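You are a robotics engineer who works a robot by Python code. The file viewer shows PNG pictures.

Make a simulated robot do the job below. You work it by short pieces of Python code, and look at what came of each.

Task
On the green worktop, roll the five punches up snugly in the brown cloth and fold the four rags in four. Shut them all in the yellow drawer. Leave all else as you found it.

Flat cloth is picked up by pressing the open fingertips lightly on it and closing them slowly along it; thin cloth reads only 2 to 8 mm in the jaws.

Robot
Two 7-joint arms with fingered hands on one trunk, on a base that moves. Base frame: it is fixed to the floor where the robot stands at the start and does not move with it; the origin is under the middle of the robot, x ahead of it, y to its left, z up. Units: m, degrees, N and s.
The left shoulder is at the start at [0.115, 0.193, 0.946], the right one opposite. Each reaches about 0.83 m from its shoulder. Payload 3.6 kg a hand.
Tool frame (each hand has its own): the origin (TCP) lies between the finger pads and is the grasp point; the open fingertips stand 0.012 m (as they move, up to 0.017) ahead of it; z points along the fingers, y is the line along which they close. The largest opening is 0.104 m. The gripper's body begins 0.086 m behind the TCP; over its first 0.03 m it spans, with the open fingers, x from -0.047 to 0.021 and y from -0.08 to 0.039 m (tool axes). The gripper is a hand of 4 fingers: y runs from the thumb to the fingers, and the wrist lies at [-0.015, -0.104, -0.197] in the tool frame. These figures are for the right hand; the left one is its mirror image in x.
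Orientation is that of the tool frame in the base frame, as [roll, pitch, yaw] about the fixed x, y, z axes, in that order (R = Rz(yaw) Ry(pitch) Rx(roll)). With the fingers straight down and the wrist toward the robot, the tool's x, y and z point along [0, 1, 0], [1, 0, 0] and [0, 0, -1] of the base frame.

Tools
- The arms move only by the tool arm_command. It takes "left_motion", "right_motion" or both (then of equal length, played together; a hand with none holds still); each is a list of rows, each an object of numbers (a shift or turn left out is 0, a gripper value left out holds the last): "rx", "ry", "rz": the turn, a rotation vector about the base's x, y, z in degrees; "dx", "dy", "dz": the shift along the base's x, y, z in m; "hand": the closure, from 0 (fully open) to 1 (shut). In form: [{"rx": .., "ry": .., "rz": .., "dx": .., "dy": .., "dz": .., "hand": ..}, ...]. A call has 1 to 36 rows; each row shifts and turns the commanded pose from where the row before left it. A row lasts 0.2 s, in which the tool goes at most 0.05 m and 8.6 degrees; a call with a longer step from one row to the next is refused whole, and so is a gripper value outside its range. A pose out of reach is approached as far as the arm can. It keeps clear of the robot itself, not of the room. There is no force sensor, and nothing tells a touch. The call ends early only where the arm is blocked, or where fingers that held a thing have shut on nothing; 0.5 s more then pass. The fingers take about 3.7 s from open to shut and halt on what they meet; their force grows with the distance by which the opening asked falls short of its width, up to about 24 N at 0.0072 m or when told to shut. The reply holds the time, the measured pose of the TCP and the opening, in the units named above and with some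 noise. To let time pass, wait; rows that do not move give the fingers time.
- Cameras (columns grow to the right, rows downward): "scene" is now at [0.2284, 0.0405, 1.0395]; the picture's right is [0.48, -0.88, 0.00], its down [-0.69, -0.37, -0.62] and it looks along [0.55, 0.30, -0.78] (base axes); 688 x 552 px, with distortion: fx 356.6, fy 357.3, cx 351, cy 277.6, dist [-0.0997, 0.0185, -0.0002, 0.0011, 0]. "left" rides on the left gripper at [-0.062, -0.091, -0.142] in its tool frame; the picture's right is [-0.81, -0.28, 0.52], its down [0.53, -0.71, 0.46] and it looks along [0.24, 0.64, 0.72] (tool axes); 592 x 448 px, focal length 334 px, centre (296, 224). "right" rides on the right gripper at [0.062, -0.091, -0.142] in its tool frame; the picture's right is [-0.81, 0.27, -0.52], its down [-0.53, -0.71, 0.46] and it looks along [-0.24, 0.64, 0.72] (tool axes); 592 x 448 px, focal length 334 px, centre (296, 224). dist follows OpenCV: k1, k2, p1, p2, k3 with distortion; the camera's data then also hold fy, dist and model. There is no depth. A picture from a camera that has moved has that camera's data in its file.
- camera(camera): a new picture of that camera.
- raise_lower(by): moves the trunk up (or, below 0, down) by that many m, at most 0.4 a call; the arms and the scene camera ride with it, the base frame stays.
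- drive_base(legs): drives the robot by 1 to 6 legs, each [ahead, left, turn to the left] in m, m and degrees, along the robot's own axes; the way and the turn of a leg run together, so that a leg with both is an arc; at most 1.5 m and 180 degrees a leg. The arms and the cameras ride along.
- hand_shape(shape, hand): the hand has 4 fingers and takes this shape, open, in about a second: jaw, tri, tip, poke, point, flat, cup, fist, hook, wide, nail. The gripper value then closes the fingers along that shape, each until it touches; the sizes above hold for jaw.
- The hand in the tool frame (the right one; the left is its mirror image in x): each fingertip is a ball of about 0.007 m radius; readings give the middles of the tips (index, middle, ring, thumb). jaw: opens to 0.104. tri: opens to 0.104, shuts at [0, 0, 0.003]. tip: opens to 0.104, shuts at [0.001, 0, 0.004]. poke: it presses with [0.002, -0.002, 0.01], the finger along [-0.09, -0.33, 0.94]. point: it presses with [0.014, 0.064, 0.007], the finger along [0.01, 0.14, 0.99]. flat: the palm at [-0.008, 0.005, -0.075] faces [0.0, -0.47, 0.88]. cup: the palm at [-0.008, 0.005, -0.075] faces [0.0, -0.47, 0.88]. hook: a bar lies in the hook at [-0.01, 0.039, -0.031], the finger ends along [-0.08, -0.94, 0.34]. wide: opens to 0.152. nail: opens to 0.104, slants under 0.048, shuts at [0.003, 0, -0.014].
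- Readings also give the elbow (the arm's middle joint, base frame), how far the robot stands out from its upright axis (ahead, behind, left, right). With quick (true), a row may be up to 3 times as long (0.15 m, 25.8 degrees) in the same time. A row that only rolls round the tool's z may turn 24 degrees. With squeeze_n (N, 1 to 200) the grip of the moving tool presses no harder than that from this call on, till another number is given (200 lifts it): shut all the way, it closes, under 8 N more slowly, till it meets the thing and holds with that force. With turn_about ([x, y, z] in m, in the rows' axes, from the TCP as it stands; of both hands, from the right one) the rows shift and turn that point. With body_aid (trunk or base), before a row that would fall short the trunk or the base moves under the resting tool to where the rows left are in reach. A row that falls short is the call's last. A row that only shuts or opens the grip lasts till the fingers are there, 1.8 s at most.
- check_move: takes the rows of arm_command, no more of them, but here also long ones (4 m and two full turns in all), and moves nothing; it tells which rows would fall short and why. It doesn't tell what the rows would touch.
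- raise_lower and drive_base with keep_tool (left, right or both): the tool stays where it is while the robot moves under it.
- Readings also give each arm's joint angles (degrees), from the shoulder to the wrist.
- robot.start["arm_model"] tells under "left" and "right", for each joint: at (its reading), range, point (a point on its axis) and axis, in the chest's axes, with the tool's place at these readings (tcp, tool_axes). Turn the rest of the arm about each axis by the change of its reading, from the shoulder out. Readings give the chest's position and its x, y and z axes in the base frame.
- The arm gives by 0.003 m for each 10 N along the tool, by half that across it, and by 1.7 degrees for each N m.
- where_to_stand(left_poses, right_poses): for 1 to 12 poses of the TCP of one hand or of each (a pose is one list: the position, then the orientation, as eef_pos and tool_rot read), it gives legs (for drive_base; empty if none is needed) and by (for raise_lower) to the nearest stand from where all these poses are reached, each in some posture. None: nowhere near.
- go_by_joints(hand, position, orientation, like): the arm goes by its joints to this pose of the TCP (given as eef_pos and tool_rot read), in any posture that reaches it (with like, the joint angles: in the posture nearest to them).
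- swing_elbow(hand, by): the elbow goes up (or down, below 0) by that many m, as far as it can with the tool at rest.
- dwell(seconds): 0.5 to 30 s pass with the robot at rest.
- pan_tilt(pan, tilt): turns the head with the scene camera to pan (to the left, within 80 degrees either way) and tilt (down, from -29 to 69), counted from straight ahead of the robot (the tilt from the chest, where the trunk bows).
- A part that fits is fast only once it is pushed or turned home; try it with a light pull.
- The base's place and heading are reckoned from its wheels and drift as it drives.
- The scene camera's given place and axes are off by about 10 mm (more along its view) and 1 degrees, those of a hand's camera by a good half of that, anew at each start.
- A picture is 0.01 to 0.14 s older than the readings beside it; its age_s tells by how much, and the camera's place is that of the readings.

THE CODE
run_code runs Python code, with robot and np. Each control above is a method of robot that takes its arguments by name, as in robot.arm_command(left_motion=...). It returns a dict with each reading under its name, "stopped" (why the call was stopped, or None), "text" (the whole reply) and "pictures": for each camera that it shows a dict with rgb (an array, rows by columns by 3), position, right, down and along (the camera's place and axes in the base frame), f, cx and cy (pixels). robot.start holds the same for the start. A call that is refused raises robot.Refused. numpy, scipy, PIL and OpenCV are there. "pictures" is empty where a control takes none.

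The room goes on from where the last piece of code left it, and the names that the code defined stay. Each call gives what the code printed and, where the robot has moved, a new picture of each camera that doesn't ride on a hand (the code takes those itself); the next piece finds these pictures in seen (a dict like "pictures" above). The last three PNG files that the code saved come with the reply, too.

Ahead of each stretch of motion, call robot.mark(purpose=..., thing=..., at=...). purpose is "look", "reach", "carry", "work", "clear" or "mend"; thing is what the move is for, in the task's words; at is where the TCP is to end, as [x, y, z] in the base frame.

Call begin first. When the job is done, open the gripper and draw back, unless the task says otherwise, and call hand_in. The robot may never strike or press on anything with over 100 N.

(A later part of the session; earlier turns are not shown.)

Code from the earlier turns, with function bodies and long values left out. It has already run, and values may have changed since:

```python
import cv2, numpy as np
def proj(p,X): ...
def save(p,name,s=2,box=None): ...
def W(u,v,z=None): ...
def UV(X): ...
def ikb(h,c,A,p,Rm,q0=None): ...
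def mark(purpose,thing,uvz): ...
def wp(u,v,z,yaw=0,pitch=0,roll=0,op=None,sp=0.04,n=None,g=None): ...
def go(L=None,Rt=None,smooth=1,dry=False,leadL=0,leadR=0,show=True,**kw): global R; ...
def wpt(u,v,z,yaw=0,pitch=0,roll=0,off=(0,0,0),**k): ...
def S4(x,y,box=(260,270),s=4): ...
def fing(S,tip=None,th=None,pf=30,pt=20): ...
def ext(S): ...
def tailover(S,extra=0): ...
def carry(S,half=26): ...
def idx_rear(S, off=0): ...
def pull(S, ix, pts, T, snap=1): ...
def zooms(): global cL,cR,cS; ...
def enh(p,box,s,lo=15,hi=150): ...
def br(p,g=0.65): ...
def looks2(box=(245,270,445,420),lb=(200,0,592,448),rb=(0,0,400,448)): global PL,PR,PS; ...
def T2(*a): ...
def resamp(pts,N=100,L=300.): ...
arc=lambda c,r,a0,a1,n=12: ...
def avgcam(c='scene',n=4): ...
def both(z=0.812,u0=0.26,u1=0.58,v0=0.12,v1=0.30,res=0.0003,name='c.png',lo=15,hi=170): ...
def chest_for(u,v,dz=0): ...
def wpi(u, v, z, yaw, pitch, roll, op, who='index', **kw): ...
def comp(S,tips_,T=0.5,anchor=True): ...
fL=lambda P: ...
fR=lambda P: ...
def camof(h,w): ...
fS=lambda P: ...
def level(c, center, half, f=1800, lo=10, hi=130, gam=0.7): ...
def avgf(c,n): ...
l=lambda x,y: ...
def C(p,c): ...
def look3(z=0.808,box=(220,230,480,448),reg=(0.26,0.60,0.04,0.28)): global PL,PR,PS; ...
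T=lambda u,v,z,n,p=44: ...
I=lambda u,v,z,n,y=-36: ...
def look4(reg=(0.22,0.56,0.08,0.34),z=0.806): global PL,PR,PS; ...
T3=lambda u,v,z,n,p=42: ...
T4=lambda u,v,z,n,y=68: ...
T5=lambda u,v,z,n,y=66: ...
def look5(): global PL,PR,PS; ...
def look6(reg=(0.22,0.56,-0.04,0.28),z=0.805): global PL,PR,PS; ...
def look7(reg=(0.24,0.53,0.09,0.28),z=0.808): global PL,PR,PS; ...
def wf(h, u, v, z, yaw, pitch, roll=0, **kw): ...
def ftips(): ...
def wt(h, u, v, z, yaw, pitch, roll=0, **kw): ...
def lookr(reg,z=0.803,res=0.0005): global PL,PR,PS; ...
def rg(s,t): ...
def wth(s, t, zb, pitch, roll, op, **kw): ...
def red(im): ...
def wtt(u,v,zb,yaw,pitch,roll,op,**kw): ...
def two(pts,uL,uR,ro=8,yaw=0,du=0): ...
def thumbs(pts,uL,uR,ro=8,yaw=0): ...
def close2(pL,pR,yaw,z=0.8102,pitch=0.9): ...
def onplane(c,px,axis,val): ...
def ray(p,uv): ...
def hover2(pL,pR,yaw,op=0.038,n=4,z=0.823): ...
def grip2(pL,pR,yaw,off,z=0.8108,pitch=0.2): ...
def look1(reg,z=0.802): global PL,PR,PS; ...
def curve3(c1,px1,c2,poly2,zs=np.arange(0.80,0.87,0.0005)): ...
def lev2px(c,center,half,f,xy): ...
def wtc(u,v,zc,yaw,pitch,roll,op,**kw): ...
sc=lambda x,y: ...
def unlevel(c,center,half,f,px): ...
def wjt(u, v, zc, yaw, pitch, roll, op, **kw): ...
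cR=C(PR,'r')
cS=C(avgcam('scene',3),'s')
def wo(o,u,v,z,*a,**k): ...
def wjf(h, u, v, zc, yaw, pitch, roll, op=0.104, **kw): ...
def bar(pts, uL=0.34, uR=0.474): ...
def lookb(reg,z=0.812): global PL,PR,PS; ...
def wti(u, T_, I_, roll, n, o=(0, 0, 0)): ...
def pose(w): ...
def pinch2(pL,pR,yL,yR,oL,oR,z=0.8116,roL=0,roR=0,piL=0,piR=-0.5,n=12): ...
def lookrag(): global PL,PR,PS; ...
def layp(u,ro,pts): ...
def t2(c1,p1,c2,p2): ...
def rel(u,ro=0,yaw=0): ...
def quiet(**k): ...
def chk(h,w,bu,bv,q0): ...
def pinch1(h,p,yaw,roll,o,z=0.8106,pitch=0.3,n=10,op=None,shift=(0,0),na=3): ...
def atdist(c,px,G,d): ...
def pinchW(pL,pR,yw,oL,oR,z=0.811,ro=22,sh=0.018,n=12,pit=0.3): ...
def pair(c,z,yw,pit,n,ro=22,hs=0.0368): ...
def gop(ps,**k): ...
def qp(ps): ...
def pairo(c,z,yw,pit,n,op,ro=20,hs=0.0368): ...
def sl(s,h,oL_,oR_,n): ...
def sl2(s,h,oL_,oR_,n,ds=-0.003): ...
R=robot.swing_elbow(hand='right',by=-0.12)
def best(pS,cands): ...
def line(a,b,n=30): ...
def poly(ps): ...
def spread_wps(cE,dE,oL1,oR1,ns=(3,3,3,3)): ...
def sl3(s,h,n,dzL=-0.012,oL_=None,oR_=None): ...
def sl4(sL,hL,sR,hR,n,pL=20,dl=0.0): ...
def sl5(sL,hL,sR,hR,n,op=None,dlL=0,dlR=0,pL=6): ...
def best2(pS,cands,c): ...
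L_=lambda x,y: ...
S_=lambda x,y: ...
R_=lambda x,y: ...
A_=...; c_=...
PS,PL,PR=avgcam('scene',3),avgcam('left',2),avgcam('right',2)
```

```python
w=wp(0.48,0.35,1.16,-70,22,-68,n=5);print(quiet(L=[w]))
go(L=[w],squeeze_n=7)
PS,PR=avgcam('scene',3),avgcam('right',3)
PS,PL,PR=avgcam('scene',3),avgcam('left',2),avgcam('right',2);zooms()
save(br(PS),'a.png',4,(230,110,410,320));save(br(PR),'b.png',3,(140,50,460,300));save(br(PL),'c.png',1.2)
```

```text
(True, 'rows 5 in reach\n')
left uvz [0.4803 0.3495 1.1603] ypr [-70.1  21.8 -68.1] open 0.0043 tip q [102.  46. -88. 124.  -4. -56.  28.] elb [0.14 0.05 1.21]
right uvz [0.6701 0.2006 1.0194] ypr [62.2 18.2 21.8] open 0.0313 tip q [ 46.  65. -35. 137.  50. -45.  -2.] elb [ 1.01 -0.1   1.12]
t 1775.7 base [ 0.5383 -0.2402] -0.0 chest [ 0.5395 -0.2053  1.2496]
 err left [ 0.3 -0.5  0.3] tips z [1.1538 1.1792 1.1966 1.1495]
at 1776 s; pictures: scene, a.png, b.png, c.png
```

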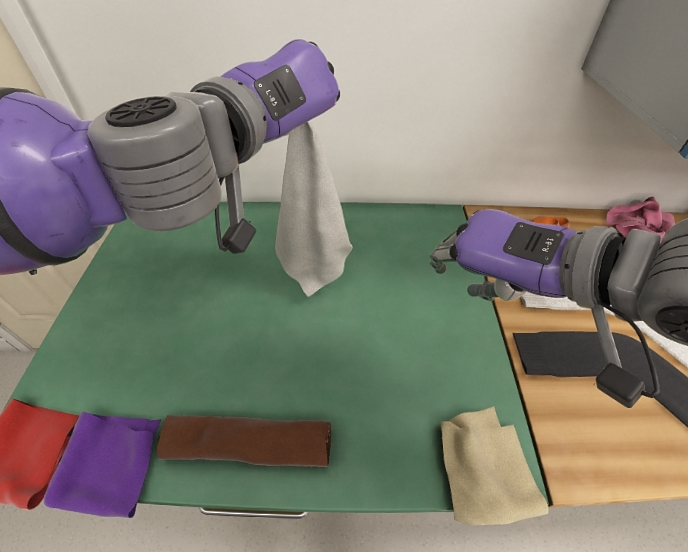

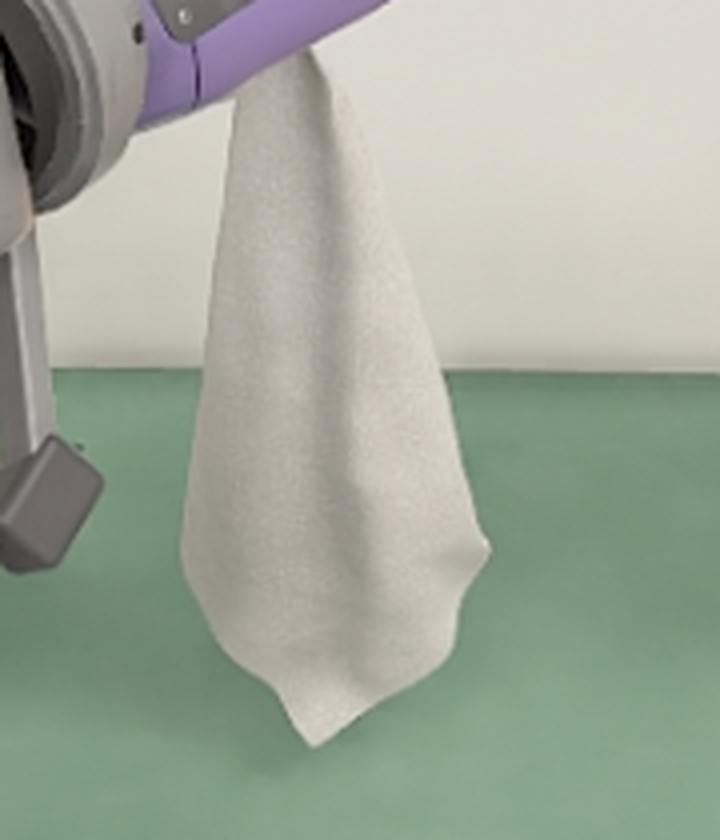

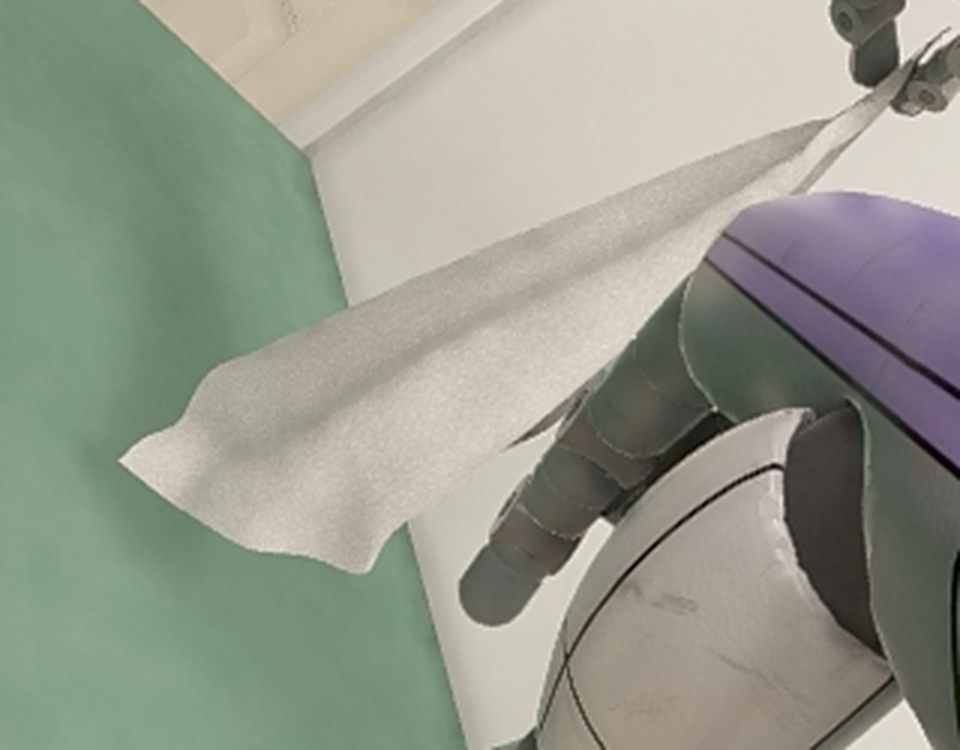

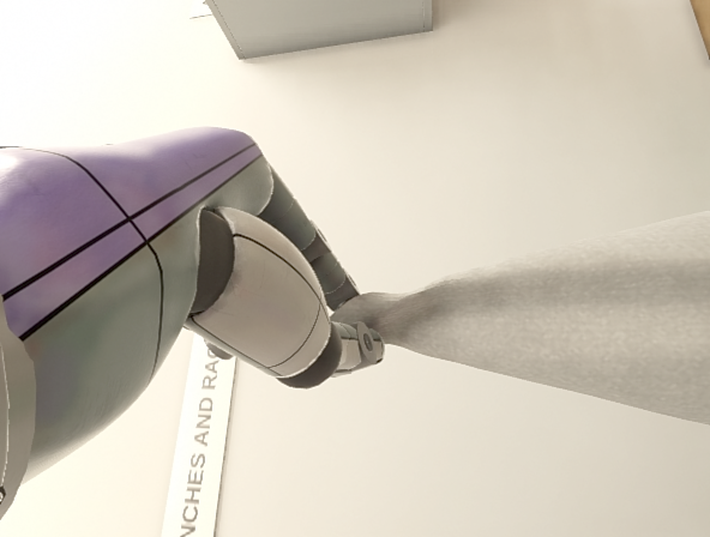

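```python
PS,PR=avgcam('scene',3),avgcam('right',2);zooms()
save(br(PS),'a.png',8,(265,200,365,305));save(br(PR),'b.png',6,(170,140,350,270))
g=UV(R['left_eef_pos'])
for a,b in [((352.5,247),(263,241)),((308.5,297),(180,203))]:
    X,e=t2(cS,a,cR,b);print(X,e,np.linalg.norm(X-g))
```

```text
[0.548 0.36  0.91 ] 0.0026 0.25950474114426086
[0.473 0.309 0.836] 0.0007 0.32690235684730423
at 1776 s; pictures: a.png, b.png
```

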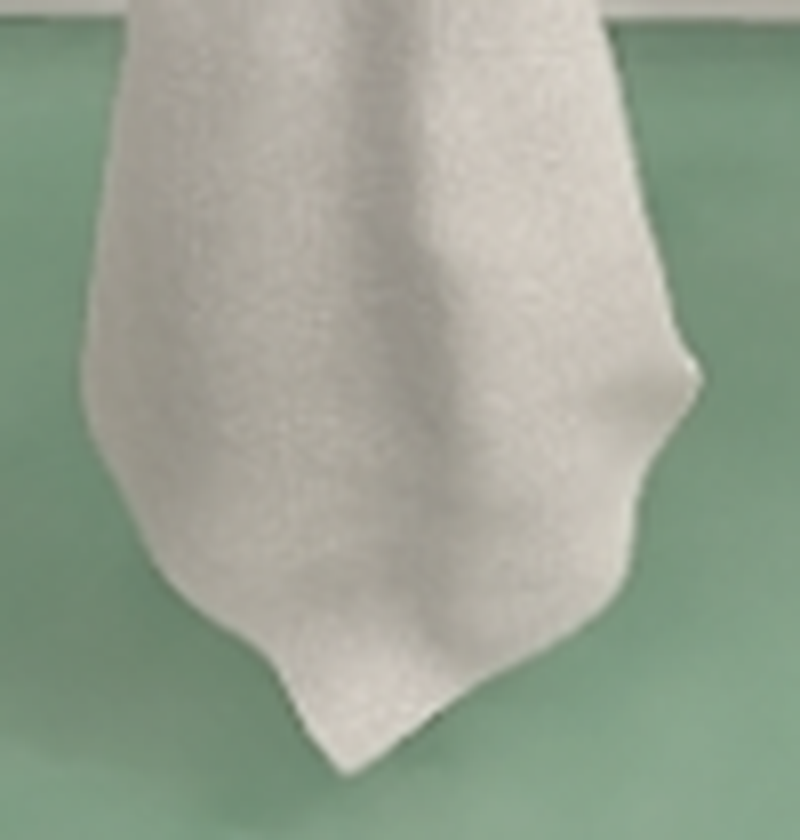

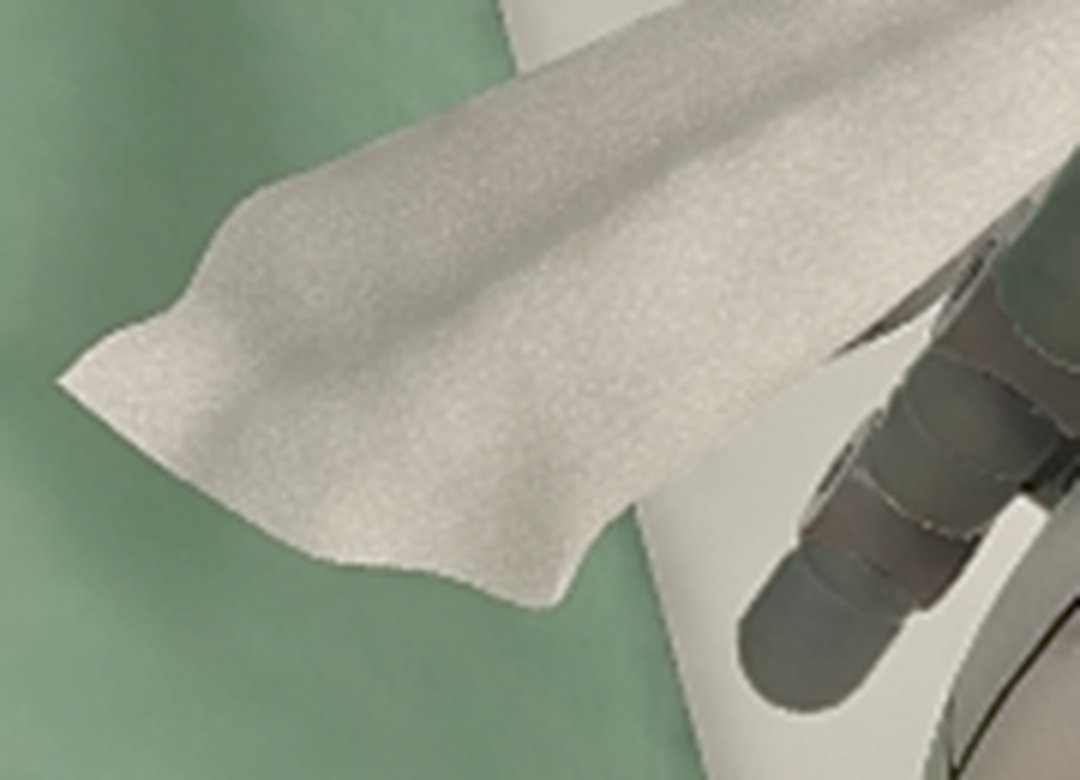

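```python
for o in [(-130,22,-68),(-150,22,-68),(-170,22,-68),(-190,22,-68)]:
  for pos in [(0.48,0.30,1.16),(0.50,0.26,1.16)]:
    w=wp(*pos,*o)
    q,e,p=ikb('left',c_,A_,w['p'],w['R'],np.array(R['left_joint angles']))
    print(o,pos,quiet(L=[w]),np.round(q),round(e,1),np.round(UV(p[3]),2))
```

```text
(-130, 22, -68) (0.48, 0.3, 1.16) (True, 'rows 8 in reach\n') [ 83.  53. -59.  97. -30.  46.  48.] 0.0 [0.11 0.01 1.16]
(-130, 22, -68) (0.5, 0.26, 1.16) (True, 'rows 8 in reach\n') [ 81.  56. -59. 108. -32.  38.  51.] 0.0 [ 0.1  -0.01  1.16]
(-150, 22, -68) (0.48, 0.3, 1.16) (True, 'rows 10 in reach\n') [ 94.  42. -68.  72. -20.  76.  38.] 0.0 [0.16 0.05 1.18]
(-150, 22, -68) (0.5, 0.26, 1.16) (True, 'rows 10 in reach\n') [ 89.  47. -64.  87. -22.  67.  41.] 0.0 [0.14 0.04 1.17]
(-170, 22, -68) (0.48, 0.3, 1.16) (True, 'rows 13 in reach\n') [104.  23. -81.  36. -12. 110.  28.] 0.0 [0.25 0.11 1.21]
(-170, 22, -68) (0.5, 0.26, 1.16) (True, 'rows 13 in reach\n') [100.  33. -78.  61. -14.  96.  32.] 0.0 [0.2  0.09 1.2 ]
(-190, 22, -68) (0.48, 0.3, 1.16) (False, 'rows 15 left hand would fall short: row 13, 14, 15 (row 13: joint 6 at its end (1 is at the shoulder); short by 0.001 m and 3.0 degrees; no clear posture reaches the last') [ 112.   22. -102.   40.    0.  113.   19.] 50.0 [0.25 0.11 1.24]
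(-190, 22, -68) (0.5, 0.26, 1.16) (False, 'rows 15 left hand would fall short: row 15 (row 15: joint 6 at its end (1 is at the shoulder); short by 0.005 m and 8.0 degrees; no clear posture reaches the last pose fr') [ 111.   22. -101.   46.    0.  113.   20.] 24.7 [0.25 0.11 1.24]
at 1776 s; pictures: scene
```

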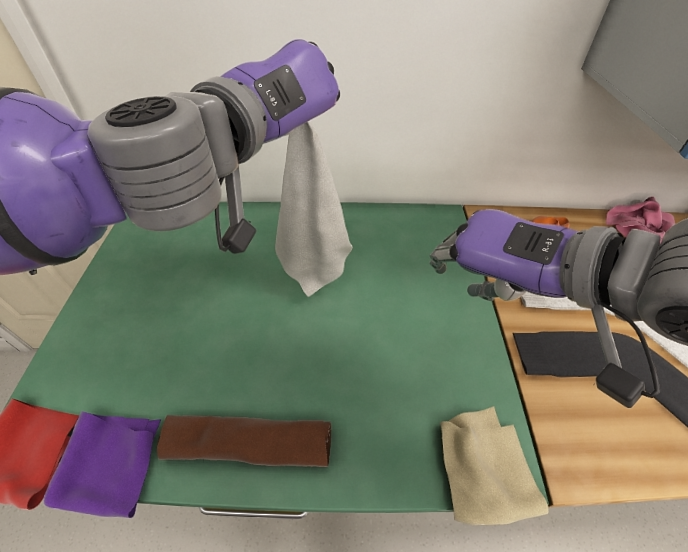

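```python
w=wp(0.50,0.275,1.16,-168,22,-68,n=14);print(quiet(L=[w]))
mark('mend','white rag',(0.50,0.275,1.16))
go(L=[w],squeeze_n=7)
PS,PR=avgcam('scene',3),avgcam('right',3)
PS,PL,PR=avgcam('scene',3),avgcam('left',2),avgcam('right',2);zooms()
save(br(PS),'a.png',4,(240,120,420,340));save(br(PR),'b.png',2);save(br(PL),'c.png',1.2)
```

```text
(True, 'rows 14 in reach\n')
left uvz [0.4995 0.2746 1.1601] ypr [-167.8   21.8  -67.7] open 0.0043 tip q [107.  32. -91.  57.  -4.  95.  26.] elb [0.2  0.09 1.23]
right uvz [0.67   0.2006 1.0196] ypr [62.2 18.2 21.8] open 0.0313 tip q [ 46.  65. -35. 137.  50. -45.  -2.] elb [ 1.01 -0.1   1.12]
t 1779.6 base [ 0.5383 -0.2402] 0.1 chest [ 0.5394 -0.2054  1.2496]
 err left [-0.5 -0.4  0.1] tips z [1.1536 1.1794 1.1968 1.1489]
at 1783 s; pictures: scene, a.png, b.png, c.png
```

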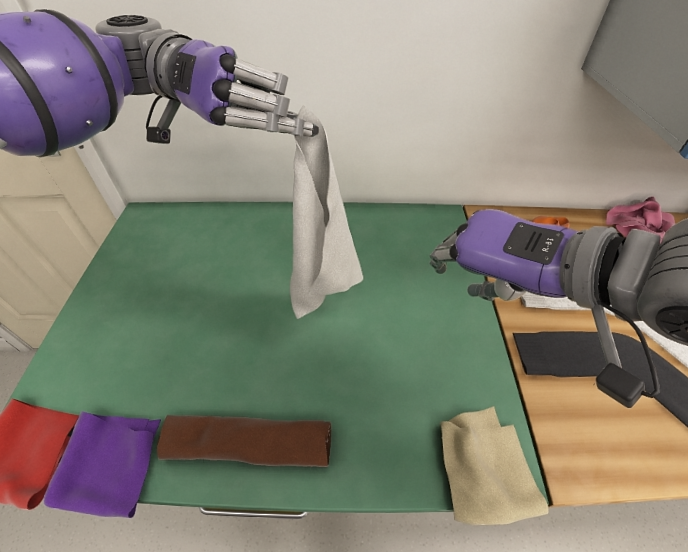

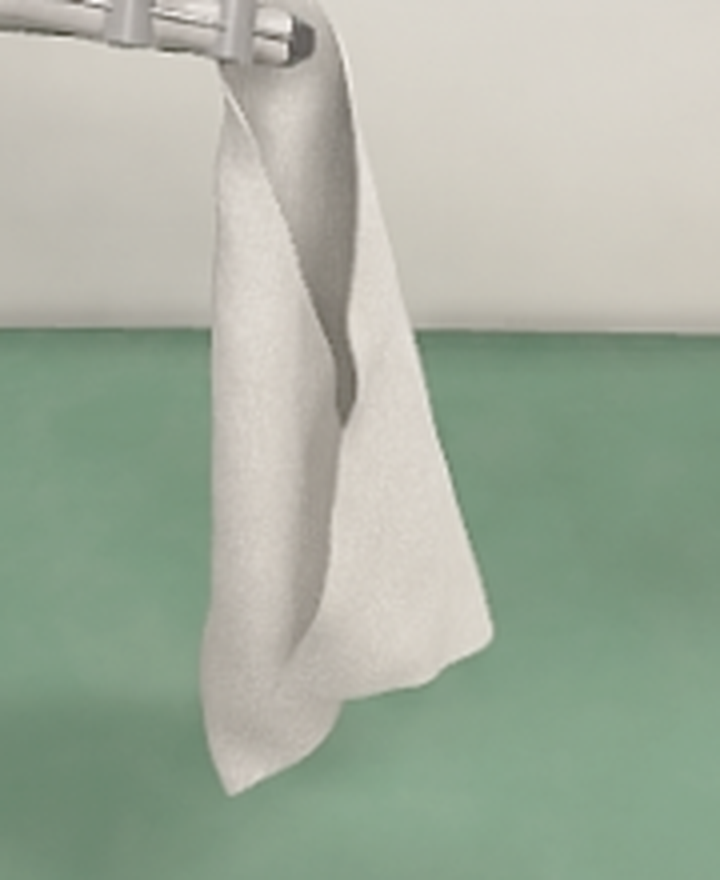

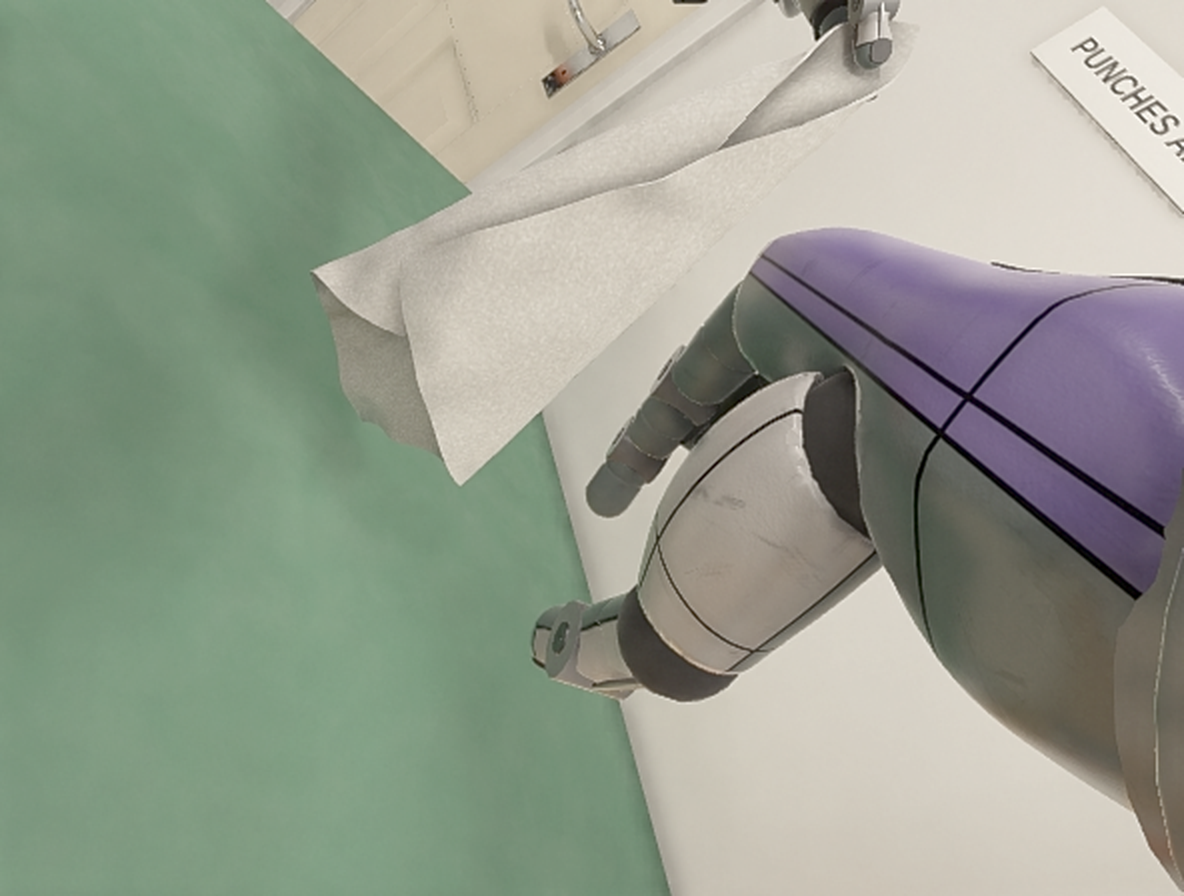

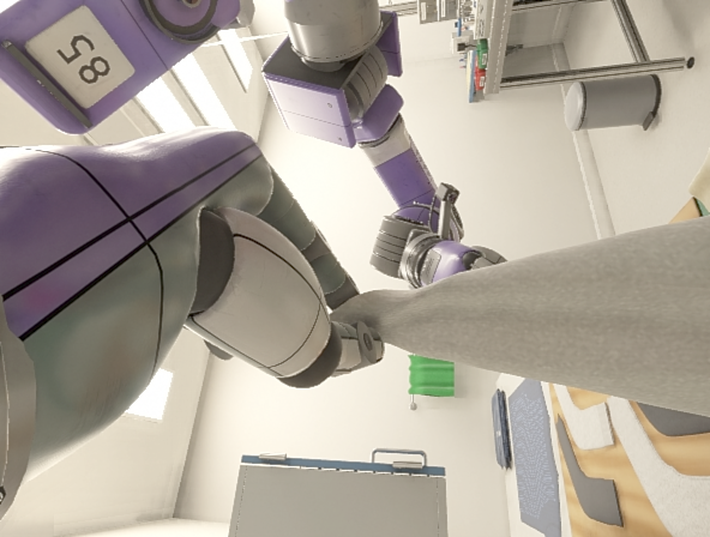

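```python
w=wp(0.50,0.275,1.16,-160,38,-64,n=5);print(quiet(L=[w]))
go(L=[w],squeeze_n=7)
PS,PR=avgcam('scene',3),avgcam('right',3)
PS,PL,PR=avgcam('scene',3),avgcam('left',1),avgcam('right',2);zooms()
save(br(PS),'a.png',4,(240,110,420,340));save(br(PR),'b.png',2)
```

```text
(True, 'rows 5 in reach\n')
left uvz [0.5007 0.275  1.1601] ypr [-159.7   37.9  -63.7] open 0.0043 tip q [104.  35. -91.  62.   3.  88.  38.] elb [0.19 0.08 1.21]
right uvz [0.67   0.2006 1.0195] ypr [62.2 18.2 21.8] open 0.0313 tip q [ 46.  65. -35. 137.  50. -45.  -2.] elb [ 1.01 -0.1   1.12]
t 1783.9 base [ 0.5383 -0.2402] -0.0 chest [ 0.5393 -0.2054  1.2496]
 err left [0.7 0.  0.1] tips z [1.1554 1.1775 1.1919 1.1477]
at 1787 s; pictures: scene, a.png, b.png
```

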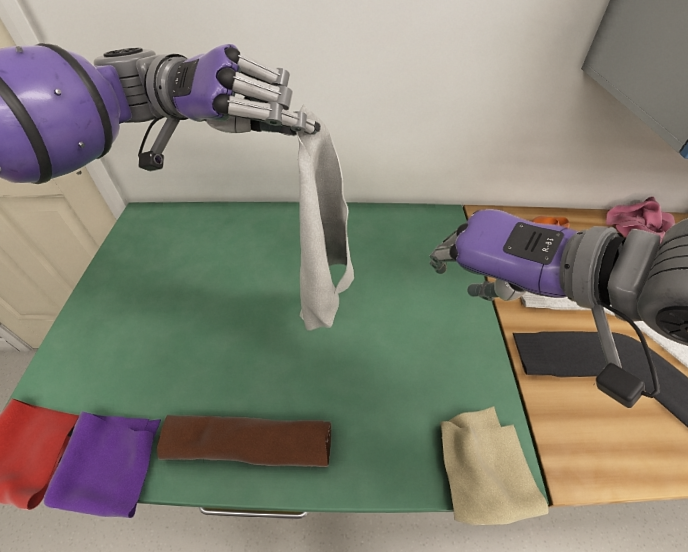

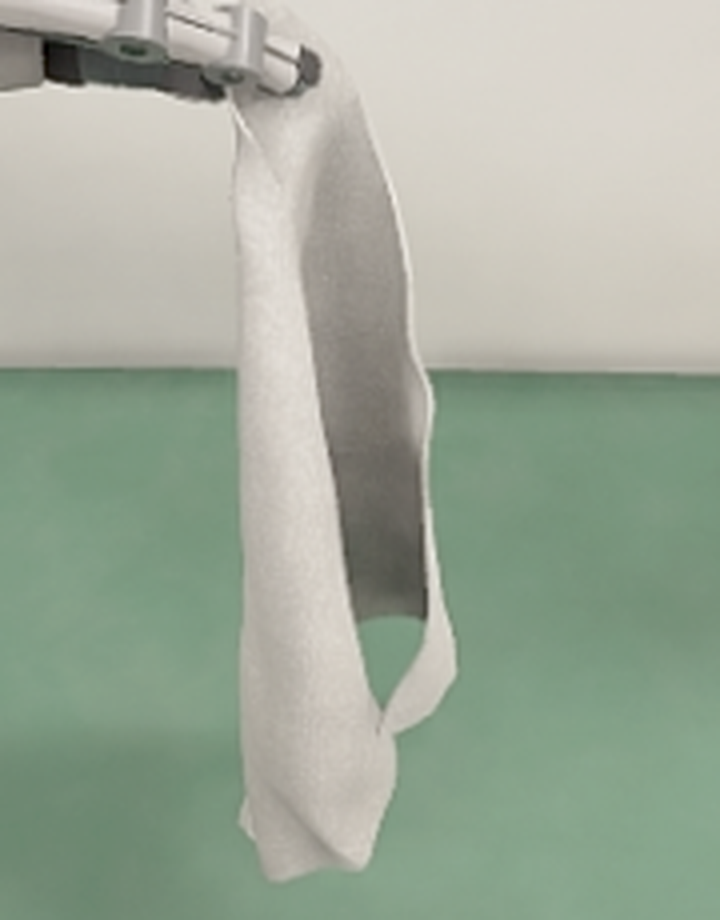

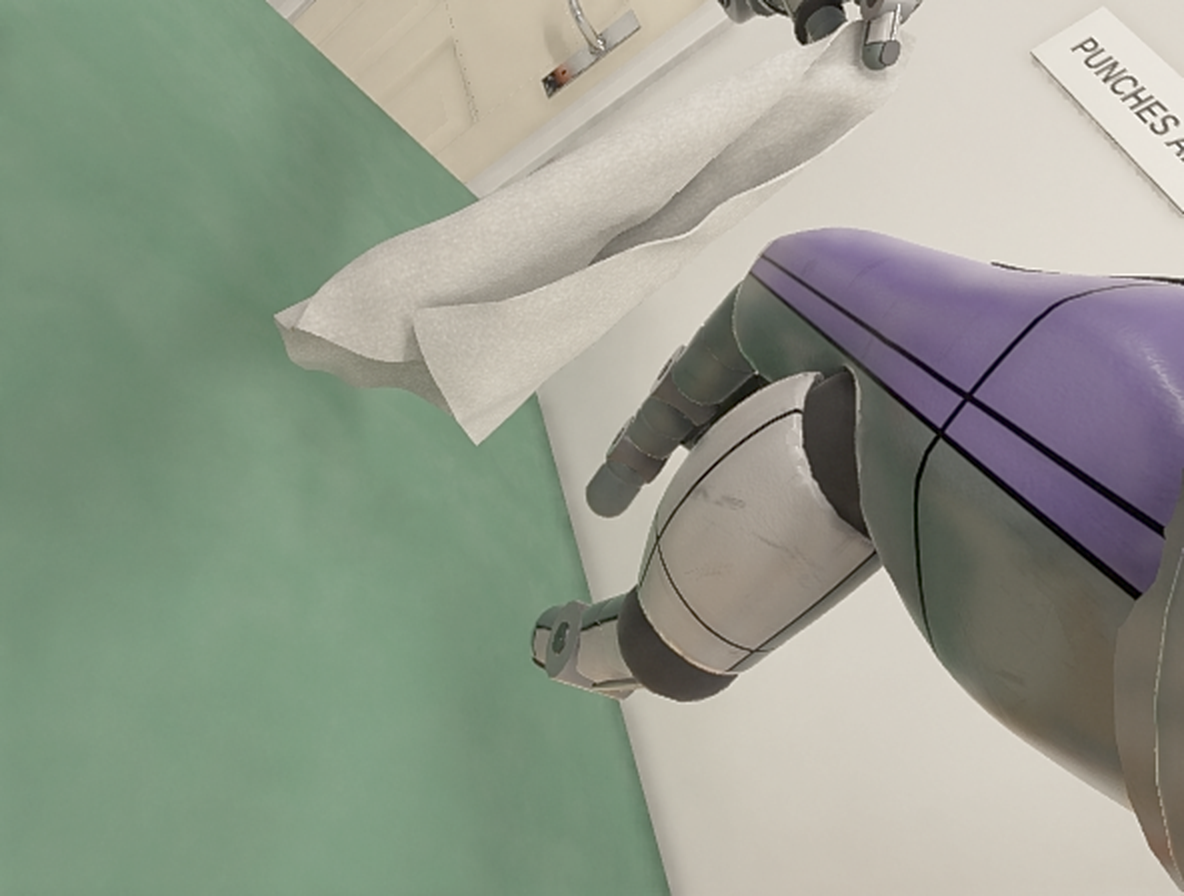

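```python
w=wp(0.50,0.275,1.16,-155,55,-58,n=5);print(quiet(L=[w]))
go(L=[w],squeeze_n=7)
PS,PR=avgcam('scene',3),avgcam('right',3)
PS,PL,PR=avgcam('scene',3),avgcam('left',1),avgcam('right',2);zooms()
save(br(PS),'a.png',4,(240,110,420,340));save(br(PR),'b.png',2)
```

```text
(True, 'rows 5 in reach\n')
left uvz [0.5001 0.2747 1.1598] ypr [-155.1   54.9  -57.8] open 0.0043 tip q [100.  35. -91.  60.  11.  88.  49.] elb [0.19 0.08 1.19]
right uvz [0.67   0.2006 1.0195] ypr [62.2 18.2 21.8] open 0.0313 tip q [ 46.  65. -35. 137.  50. -45.  -2.] elb [ 1.01 -0.1   1.12]
t 1788.8 base [ 0.5383 -0.2402] -0.0 chest [ 0.5394 -0.2053  1.2496]
 err left [ 0.1 -0.3 -0.2] tips z [1.1568 1.1726 1.1826 1.1461]
at 1791 s; pictures: scene, a.png, b.png
```

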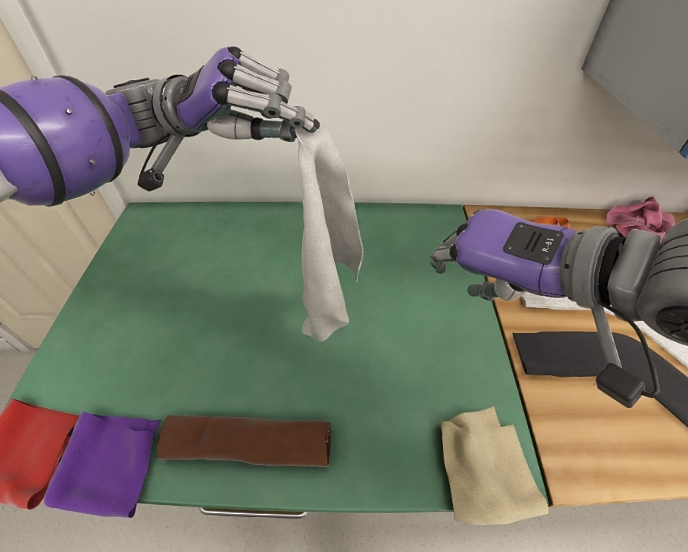

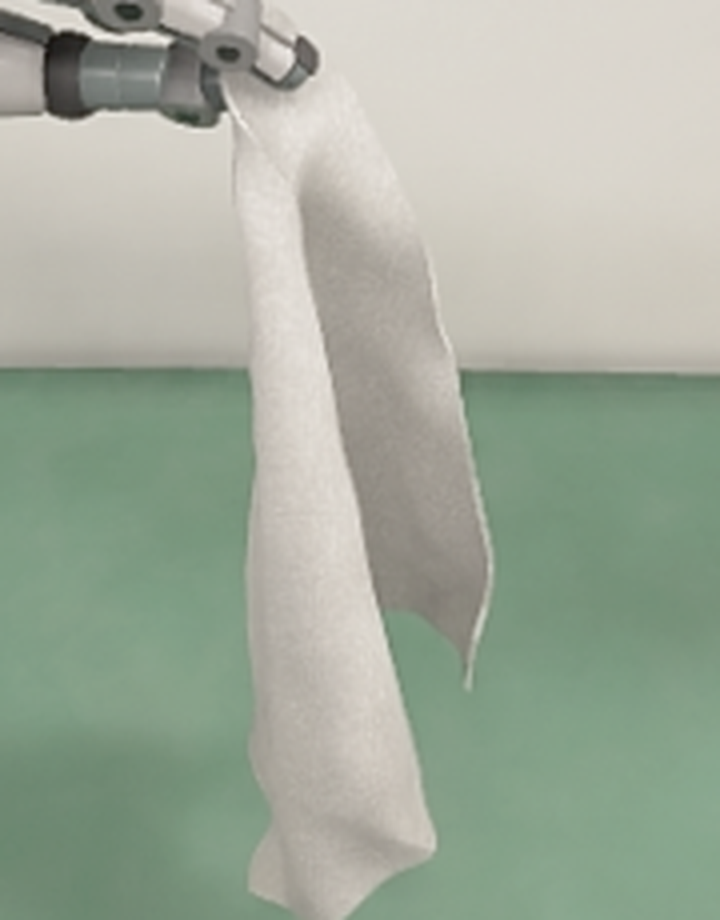

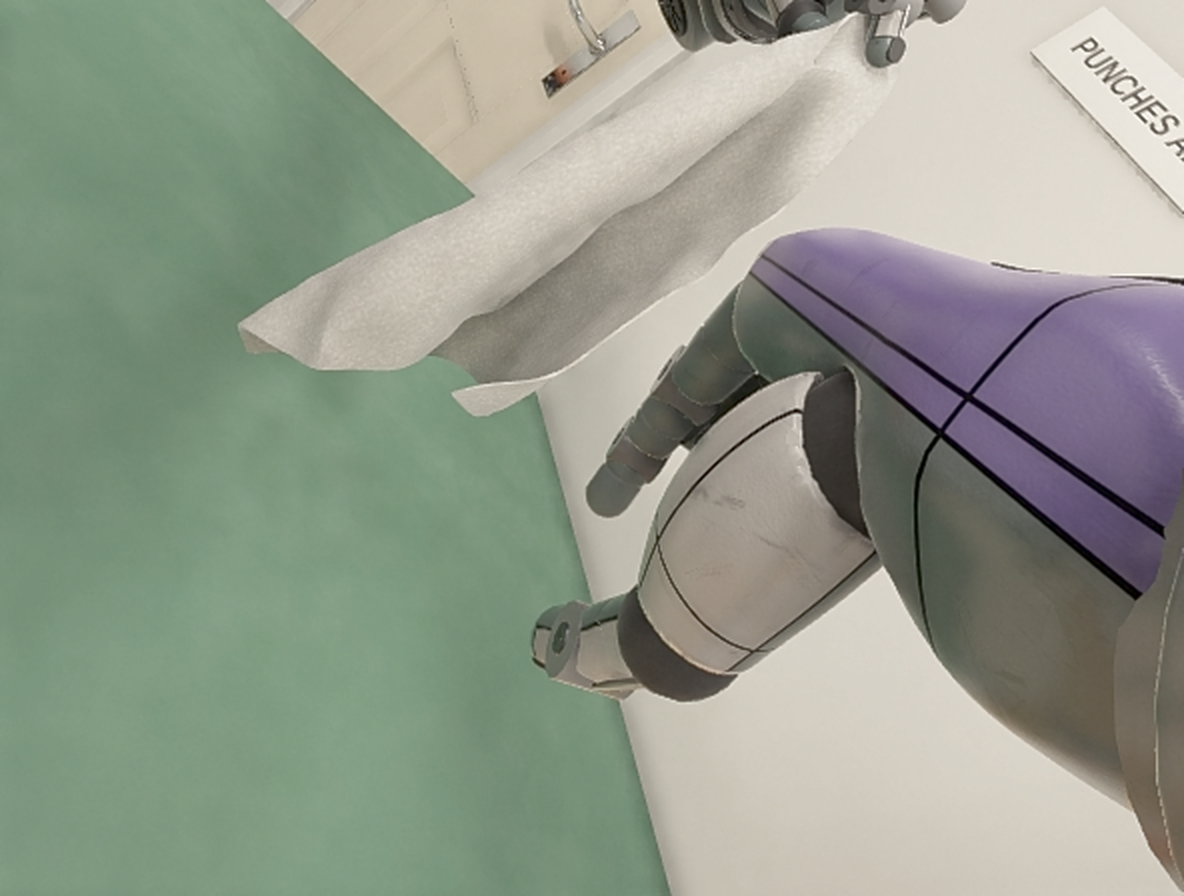

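```python
PS,PL,PR=avgcam('scene',3),avgcam('left',1),avgcam('right',3);zooms()
save(br(PS),'a.png',8,(285,240,385,350));save(br(PR),'b.png',5,(105,90,325,230));save(br(PL),'c.png',1.2)
g=W(*UV(R['left_eef_pos']))
print('C2',t2(cS,(357.5,282.5),cR,(226,198)))
for px in [(235,159),(250,152),(213,177),(200,184),(158,185),(120,163)]:
    print(px,[atdist(cR,px,g,d) for d in (0.23,0.25)])
```

```text
C2 (array([0.555, 0.25 , 0.948]), 0.0004)
(235, 159) [[array([0.638, 0.136, 1.038]), array([0.468, 0.303, 0.934])], [array([0.659, 0.115, 1.051]), array([0.447, 0.324, 0.92 ])]]
(250, 152) [[array([0.642, 0.133, 1.047]), array([0.448, 0.327, 0.942])], [array([0.662, 0.113, 1.058]), array([0.429, 0.346, 0.931])]]
(213, 177) [[array([0.628, 0.147, 1.017]), array([0.515, 0.26 , 0.931])], [array([0.655, 0.121, 1.038]), array([0.488, 0.287, 0.91 ])]]
(200, 184) [[array([0.618, 0.157, 1.001]), array([0.542, 0.231, 0.938])], [array([0.651, 0.124, 1.029]), array([0.509, 0.264, 0.91 ])]]
(158, 185) [('min', array([0.5927, 0.1628, 0.9638]), np.float64(0.2439300161008774)), [array([0.626, 0.134, 0.996]), array([0.559, 0.192, 0.931])]]
(120, 163) [('min', array([0.5916, 0.1367, 0.9657]), np.float64(0.25515838527263396)), ('min', array([0.5916, 0.1367, 0.9657]), np.float64(0.25515838527263396))]
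at 1791 s; pictures: a.png, b.png, c.png
```

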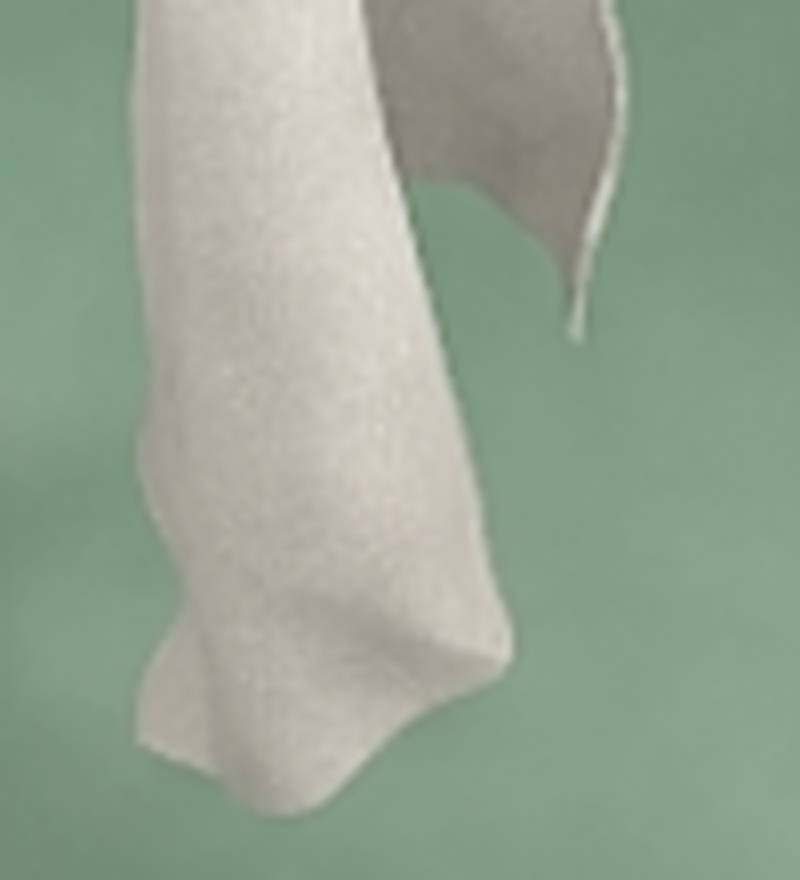

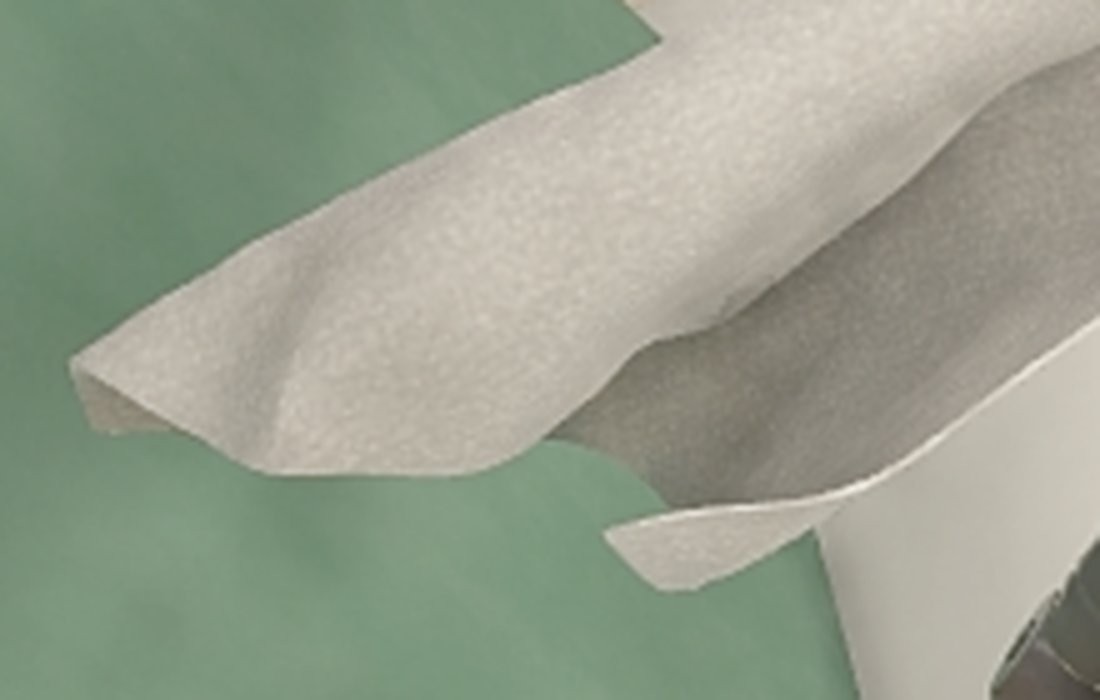

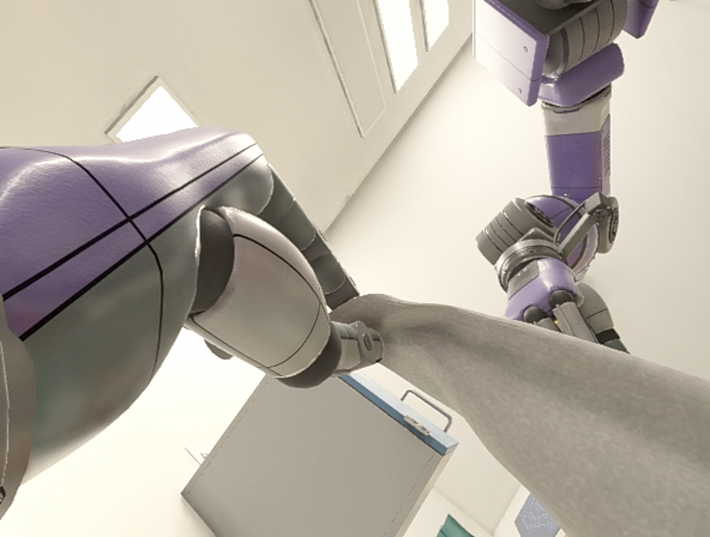

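```python
for o in [(-140,55,-105),(-140,55,-115),(-150,55,-110)]:
    w=wp(0.50,0.29,1.16,*o,n=9)
    q,e,p=ikb('left',c_,A_,w['p'],w['R'],np.array(R['left_joint angles']))
    print(o,quiet(L=[w]),np.round(q),round(e,1),np.round(UV(p[3]),2),np.round(UV(p[5]),2))
```

```text
(-140, 55, -105) (True, 'rows 9 in reach\n') [ 46.  36. -36. 103.   8.  35.   4.] 0.0 [ 0.18 -0.05  1.02] [0.33 0.19 1.05]
(-140, 55, -115) (True, 'rows 9 in reach\n') [ 41.  31. -33. 104.  12.  34. -11.] 0.0 [ 0.2  -0.07  0.99] [0.36 0.17 1.03]
(-150, 55, -110) (True, 'rows 9 in reach\n') [ 49.  36. -38.  97.   7.  44.   8.] 0.0 [ 0.18 -0.04  1.02] [0.33 0.21 1.04]
at 1791 s; pictures: scene
```

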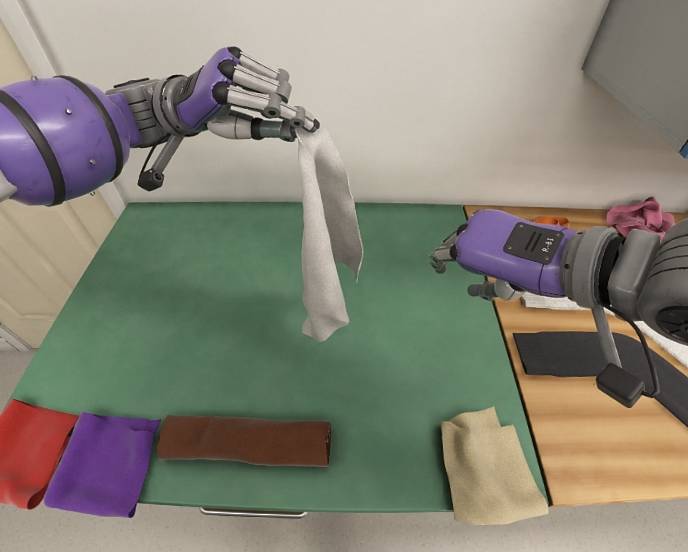

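```python
go(L=[wp(0.50,0.29,1.16,-143,55,-108,n=10)],squeeze_n=7)
PS,PR=avgcam('scene',3),avgcam('right',3)
PS,PL,PR=avgcam('scene',3),avgcam('left',1),avgcam('right',2);zooms()
save(br(PS),'a.png',4,(240,110,420,350));save(br(PR),'b.png',2);save(br(PL),'c.png',1.2)
```

```text
left uvz [0.5    0.2892 1.1607] ypr [-142.9   55.  -107.7] open 0.0043 tip q [ 64.  47. -64. 102.  42.  45. -23.] elb [ 0.14 -0.02  1.08]
right uvz [0.67   0.2005 1.0195] ypr [62.2 18.2 21.8] open 0.0313 tip q [ 46.  65. -35. 137.  50. -45.  -2.] elb [ 1.01 -0.1   1.12]
t 1793.0 base [ 0.5383 -0.2402] -0.0 chest [ 0.5394 -0.2054  1.2495]
 err left [ 0.  -0.8  0.7] tips z [1.1592 1.1461 1.1533 1.1478]
at 1796 s; pictures: scene, a.png, b.png, c.png
```

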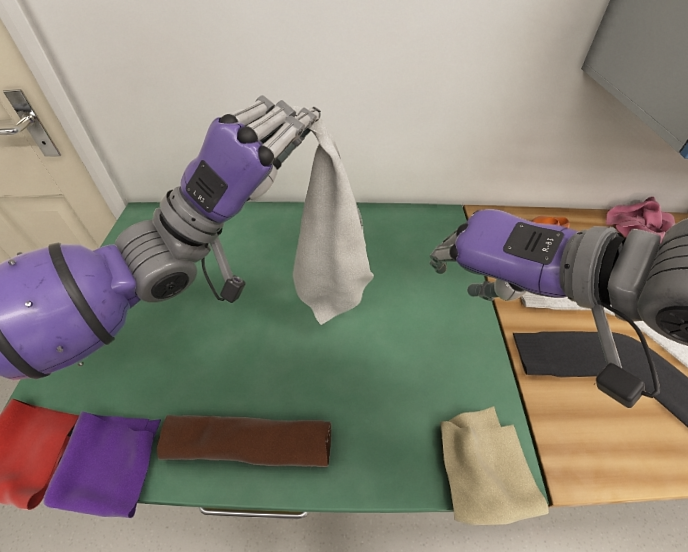

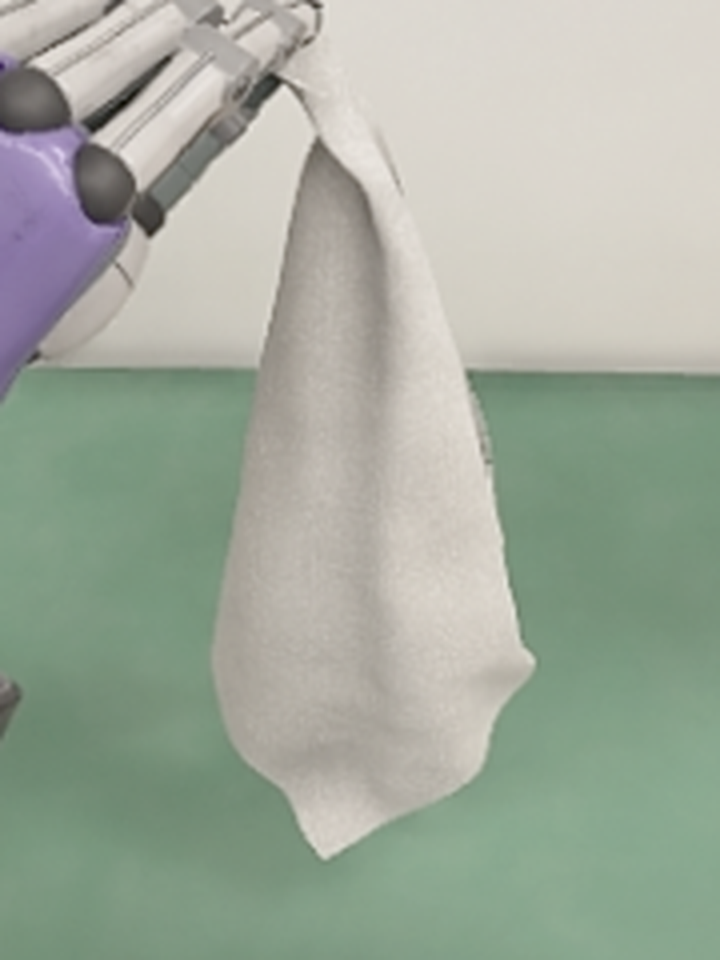

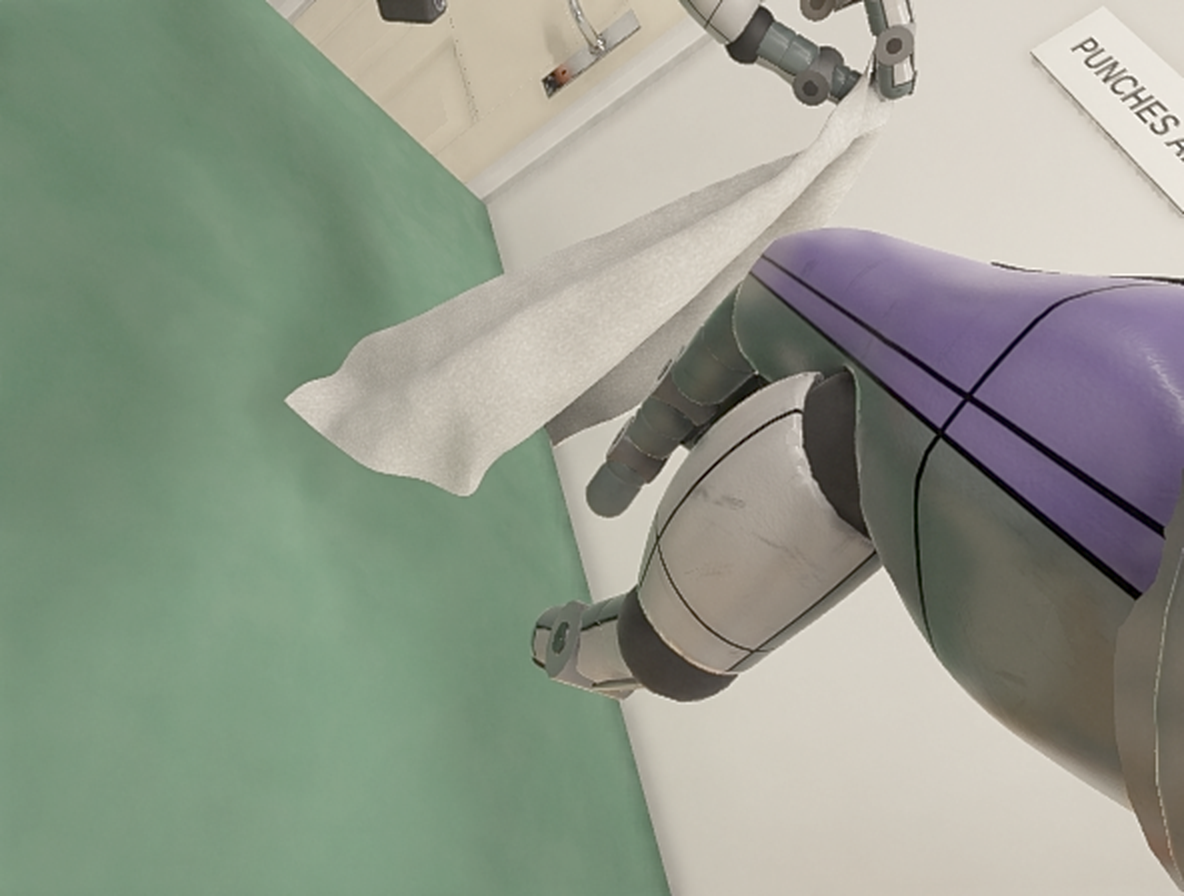

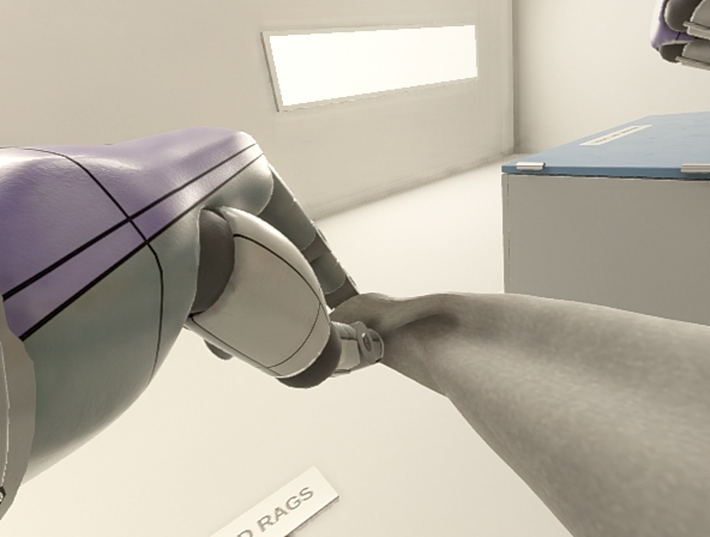

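```python
PS,PR=avgcam('scene',4),avgcam('right',3);zooms()
save(br(PS),'a.png',10,(325,170,395,290));save(br(PR),'b.png',5,(210,100,410,260))
g=W(*UV(R['left_eef_pos']))
print([atdist(cR,(278,222),g,d) for d in (0.22,0.23)])
for d in (0.22,0.23):
    X=atdist(cR,(278,222),g,d)[1];print(X,proj(cS,W(*X)))
```

```text
[[array([0.64 , 0.191, 1.022]), array([0.553, 0.332, 0.951])], [array([0.65 , 0.174, 1.031]), array([0.542, 0.349, 0.943])]]
[0.553 0.332 0.951] [[356.408  240.0469]]
[0.542 0.349 0.943] [[349.4042 236.1493]]
at 1796 s; pictures: a.png, b.png
```

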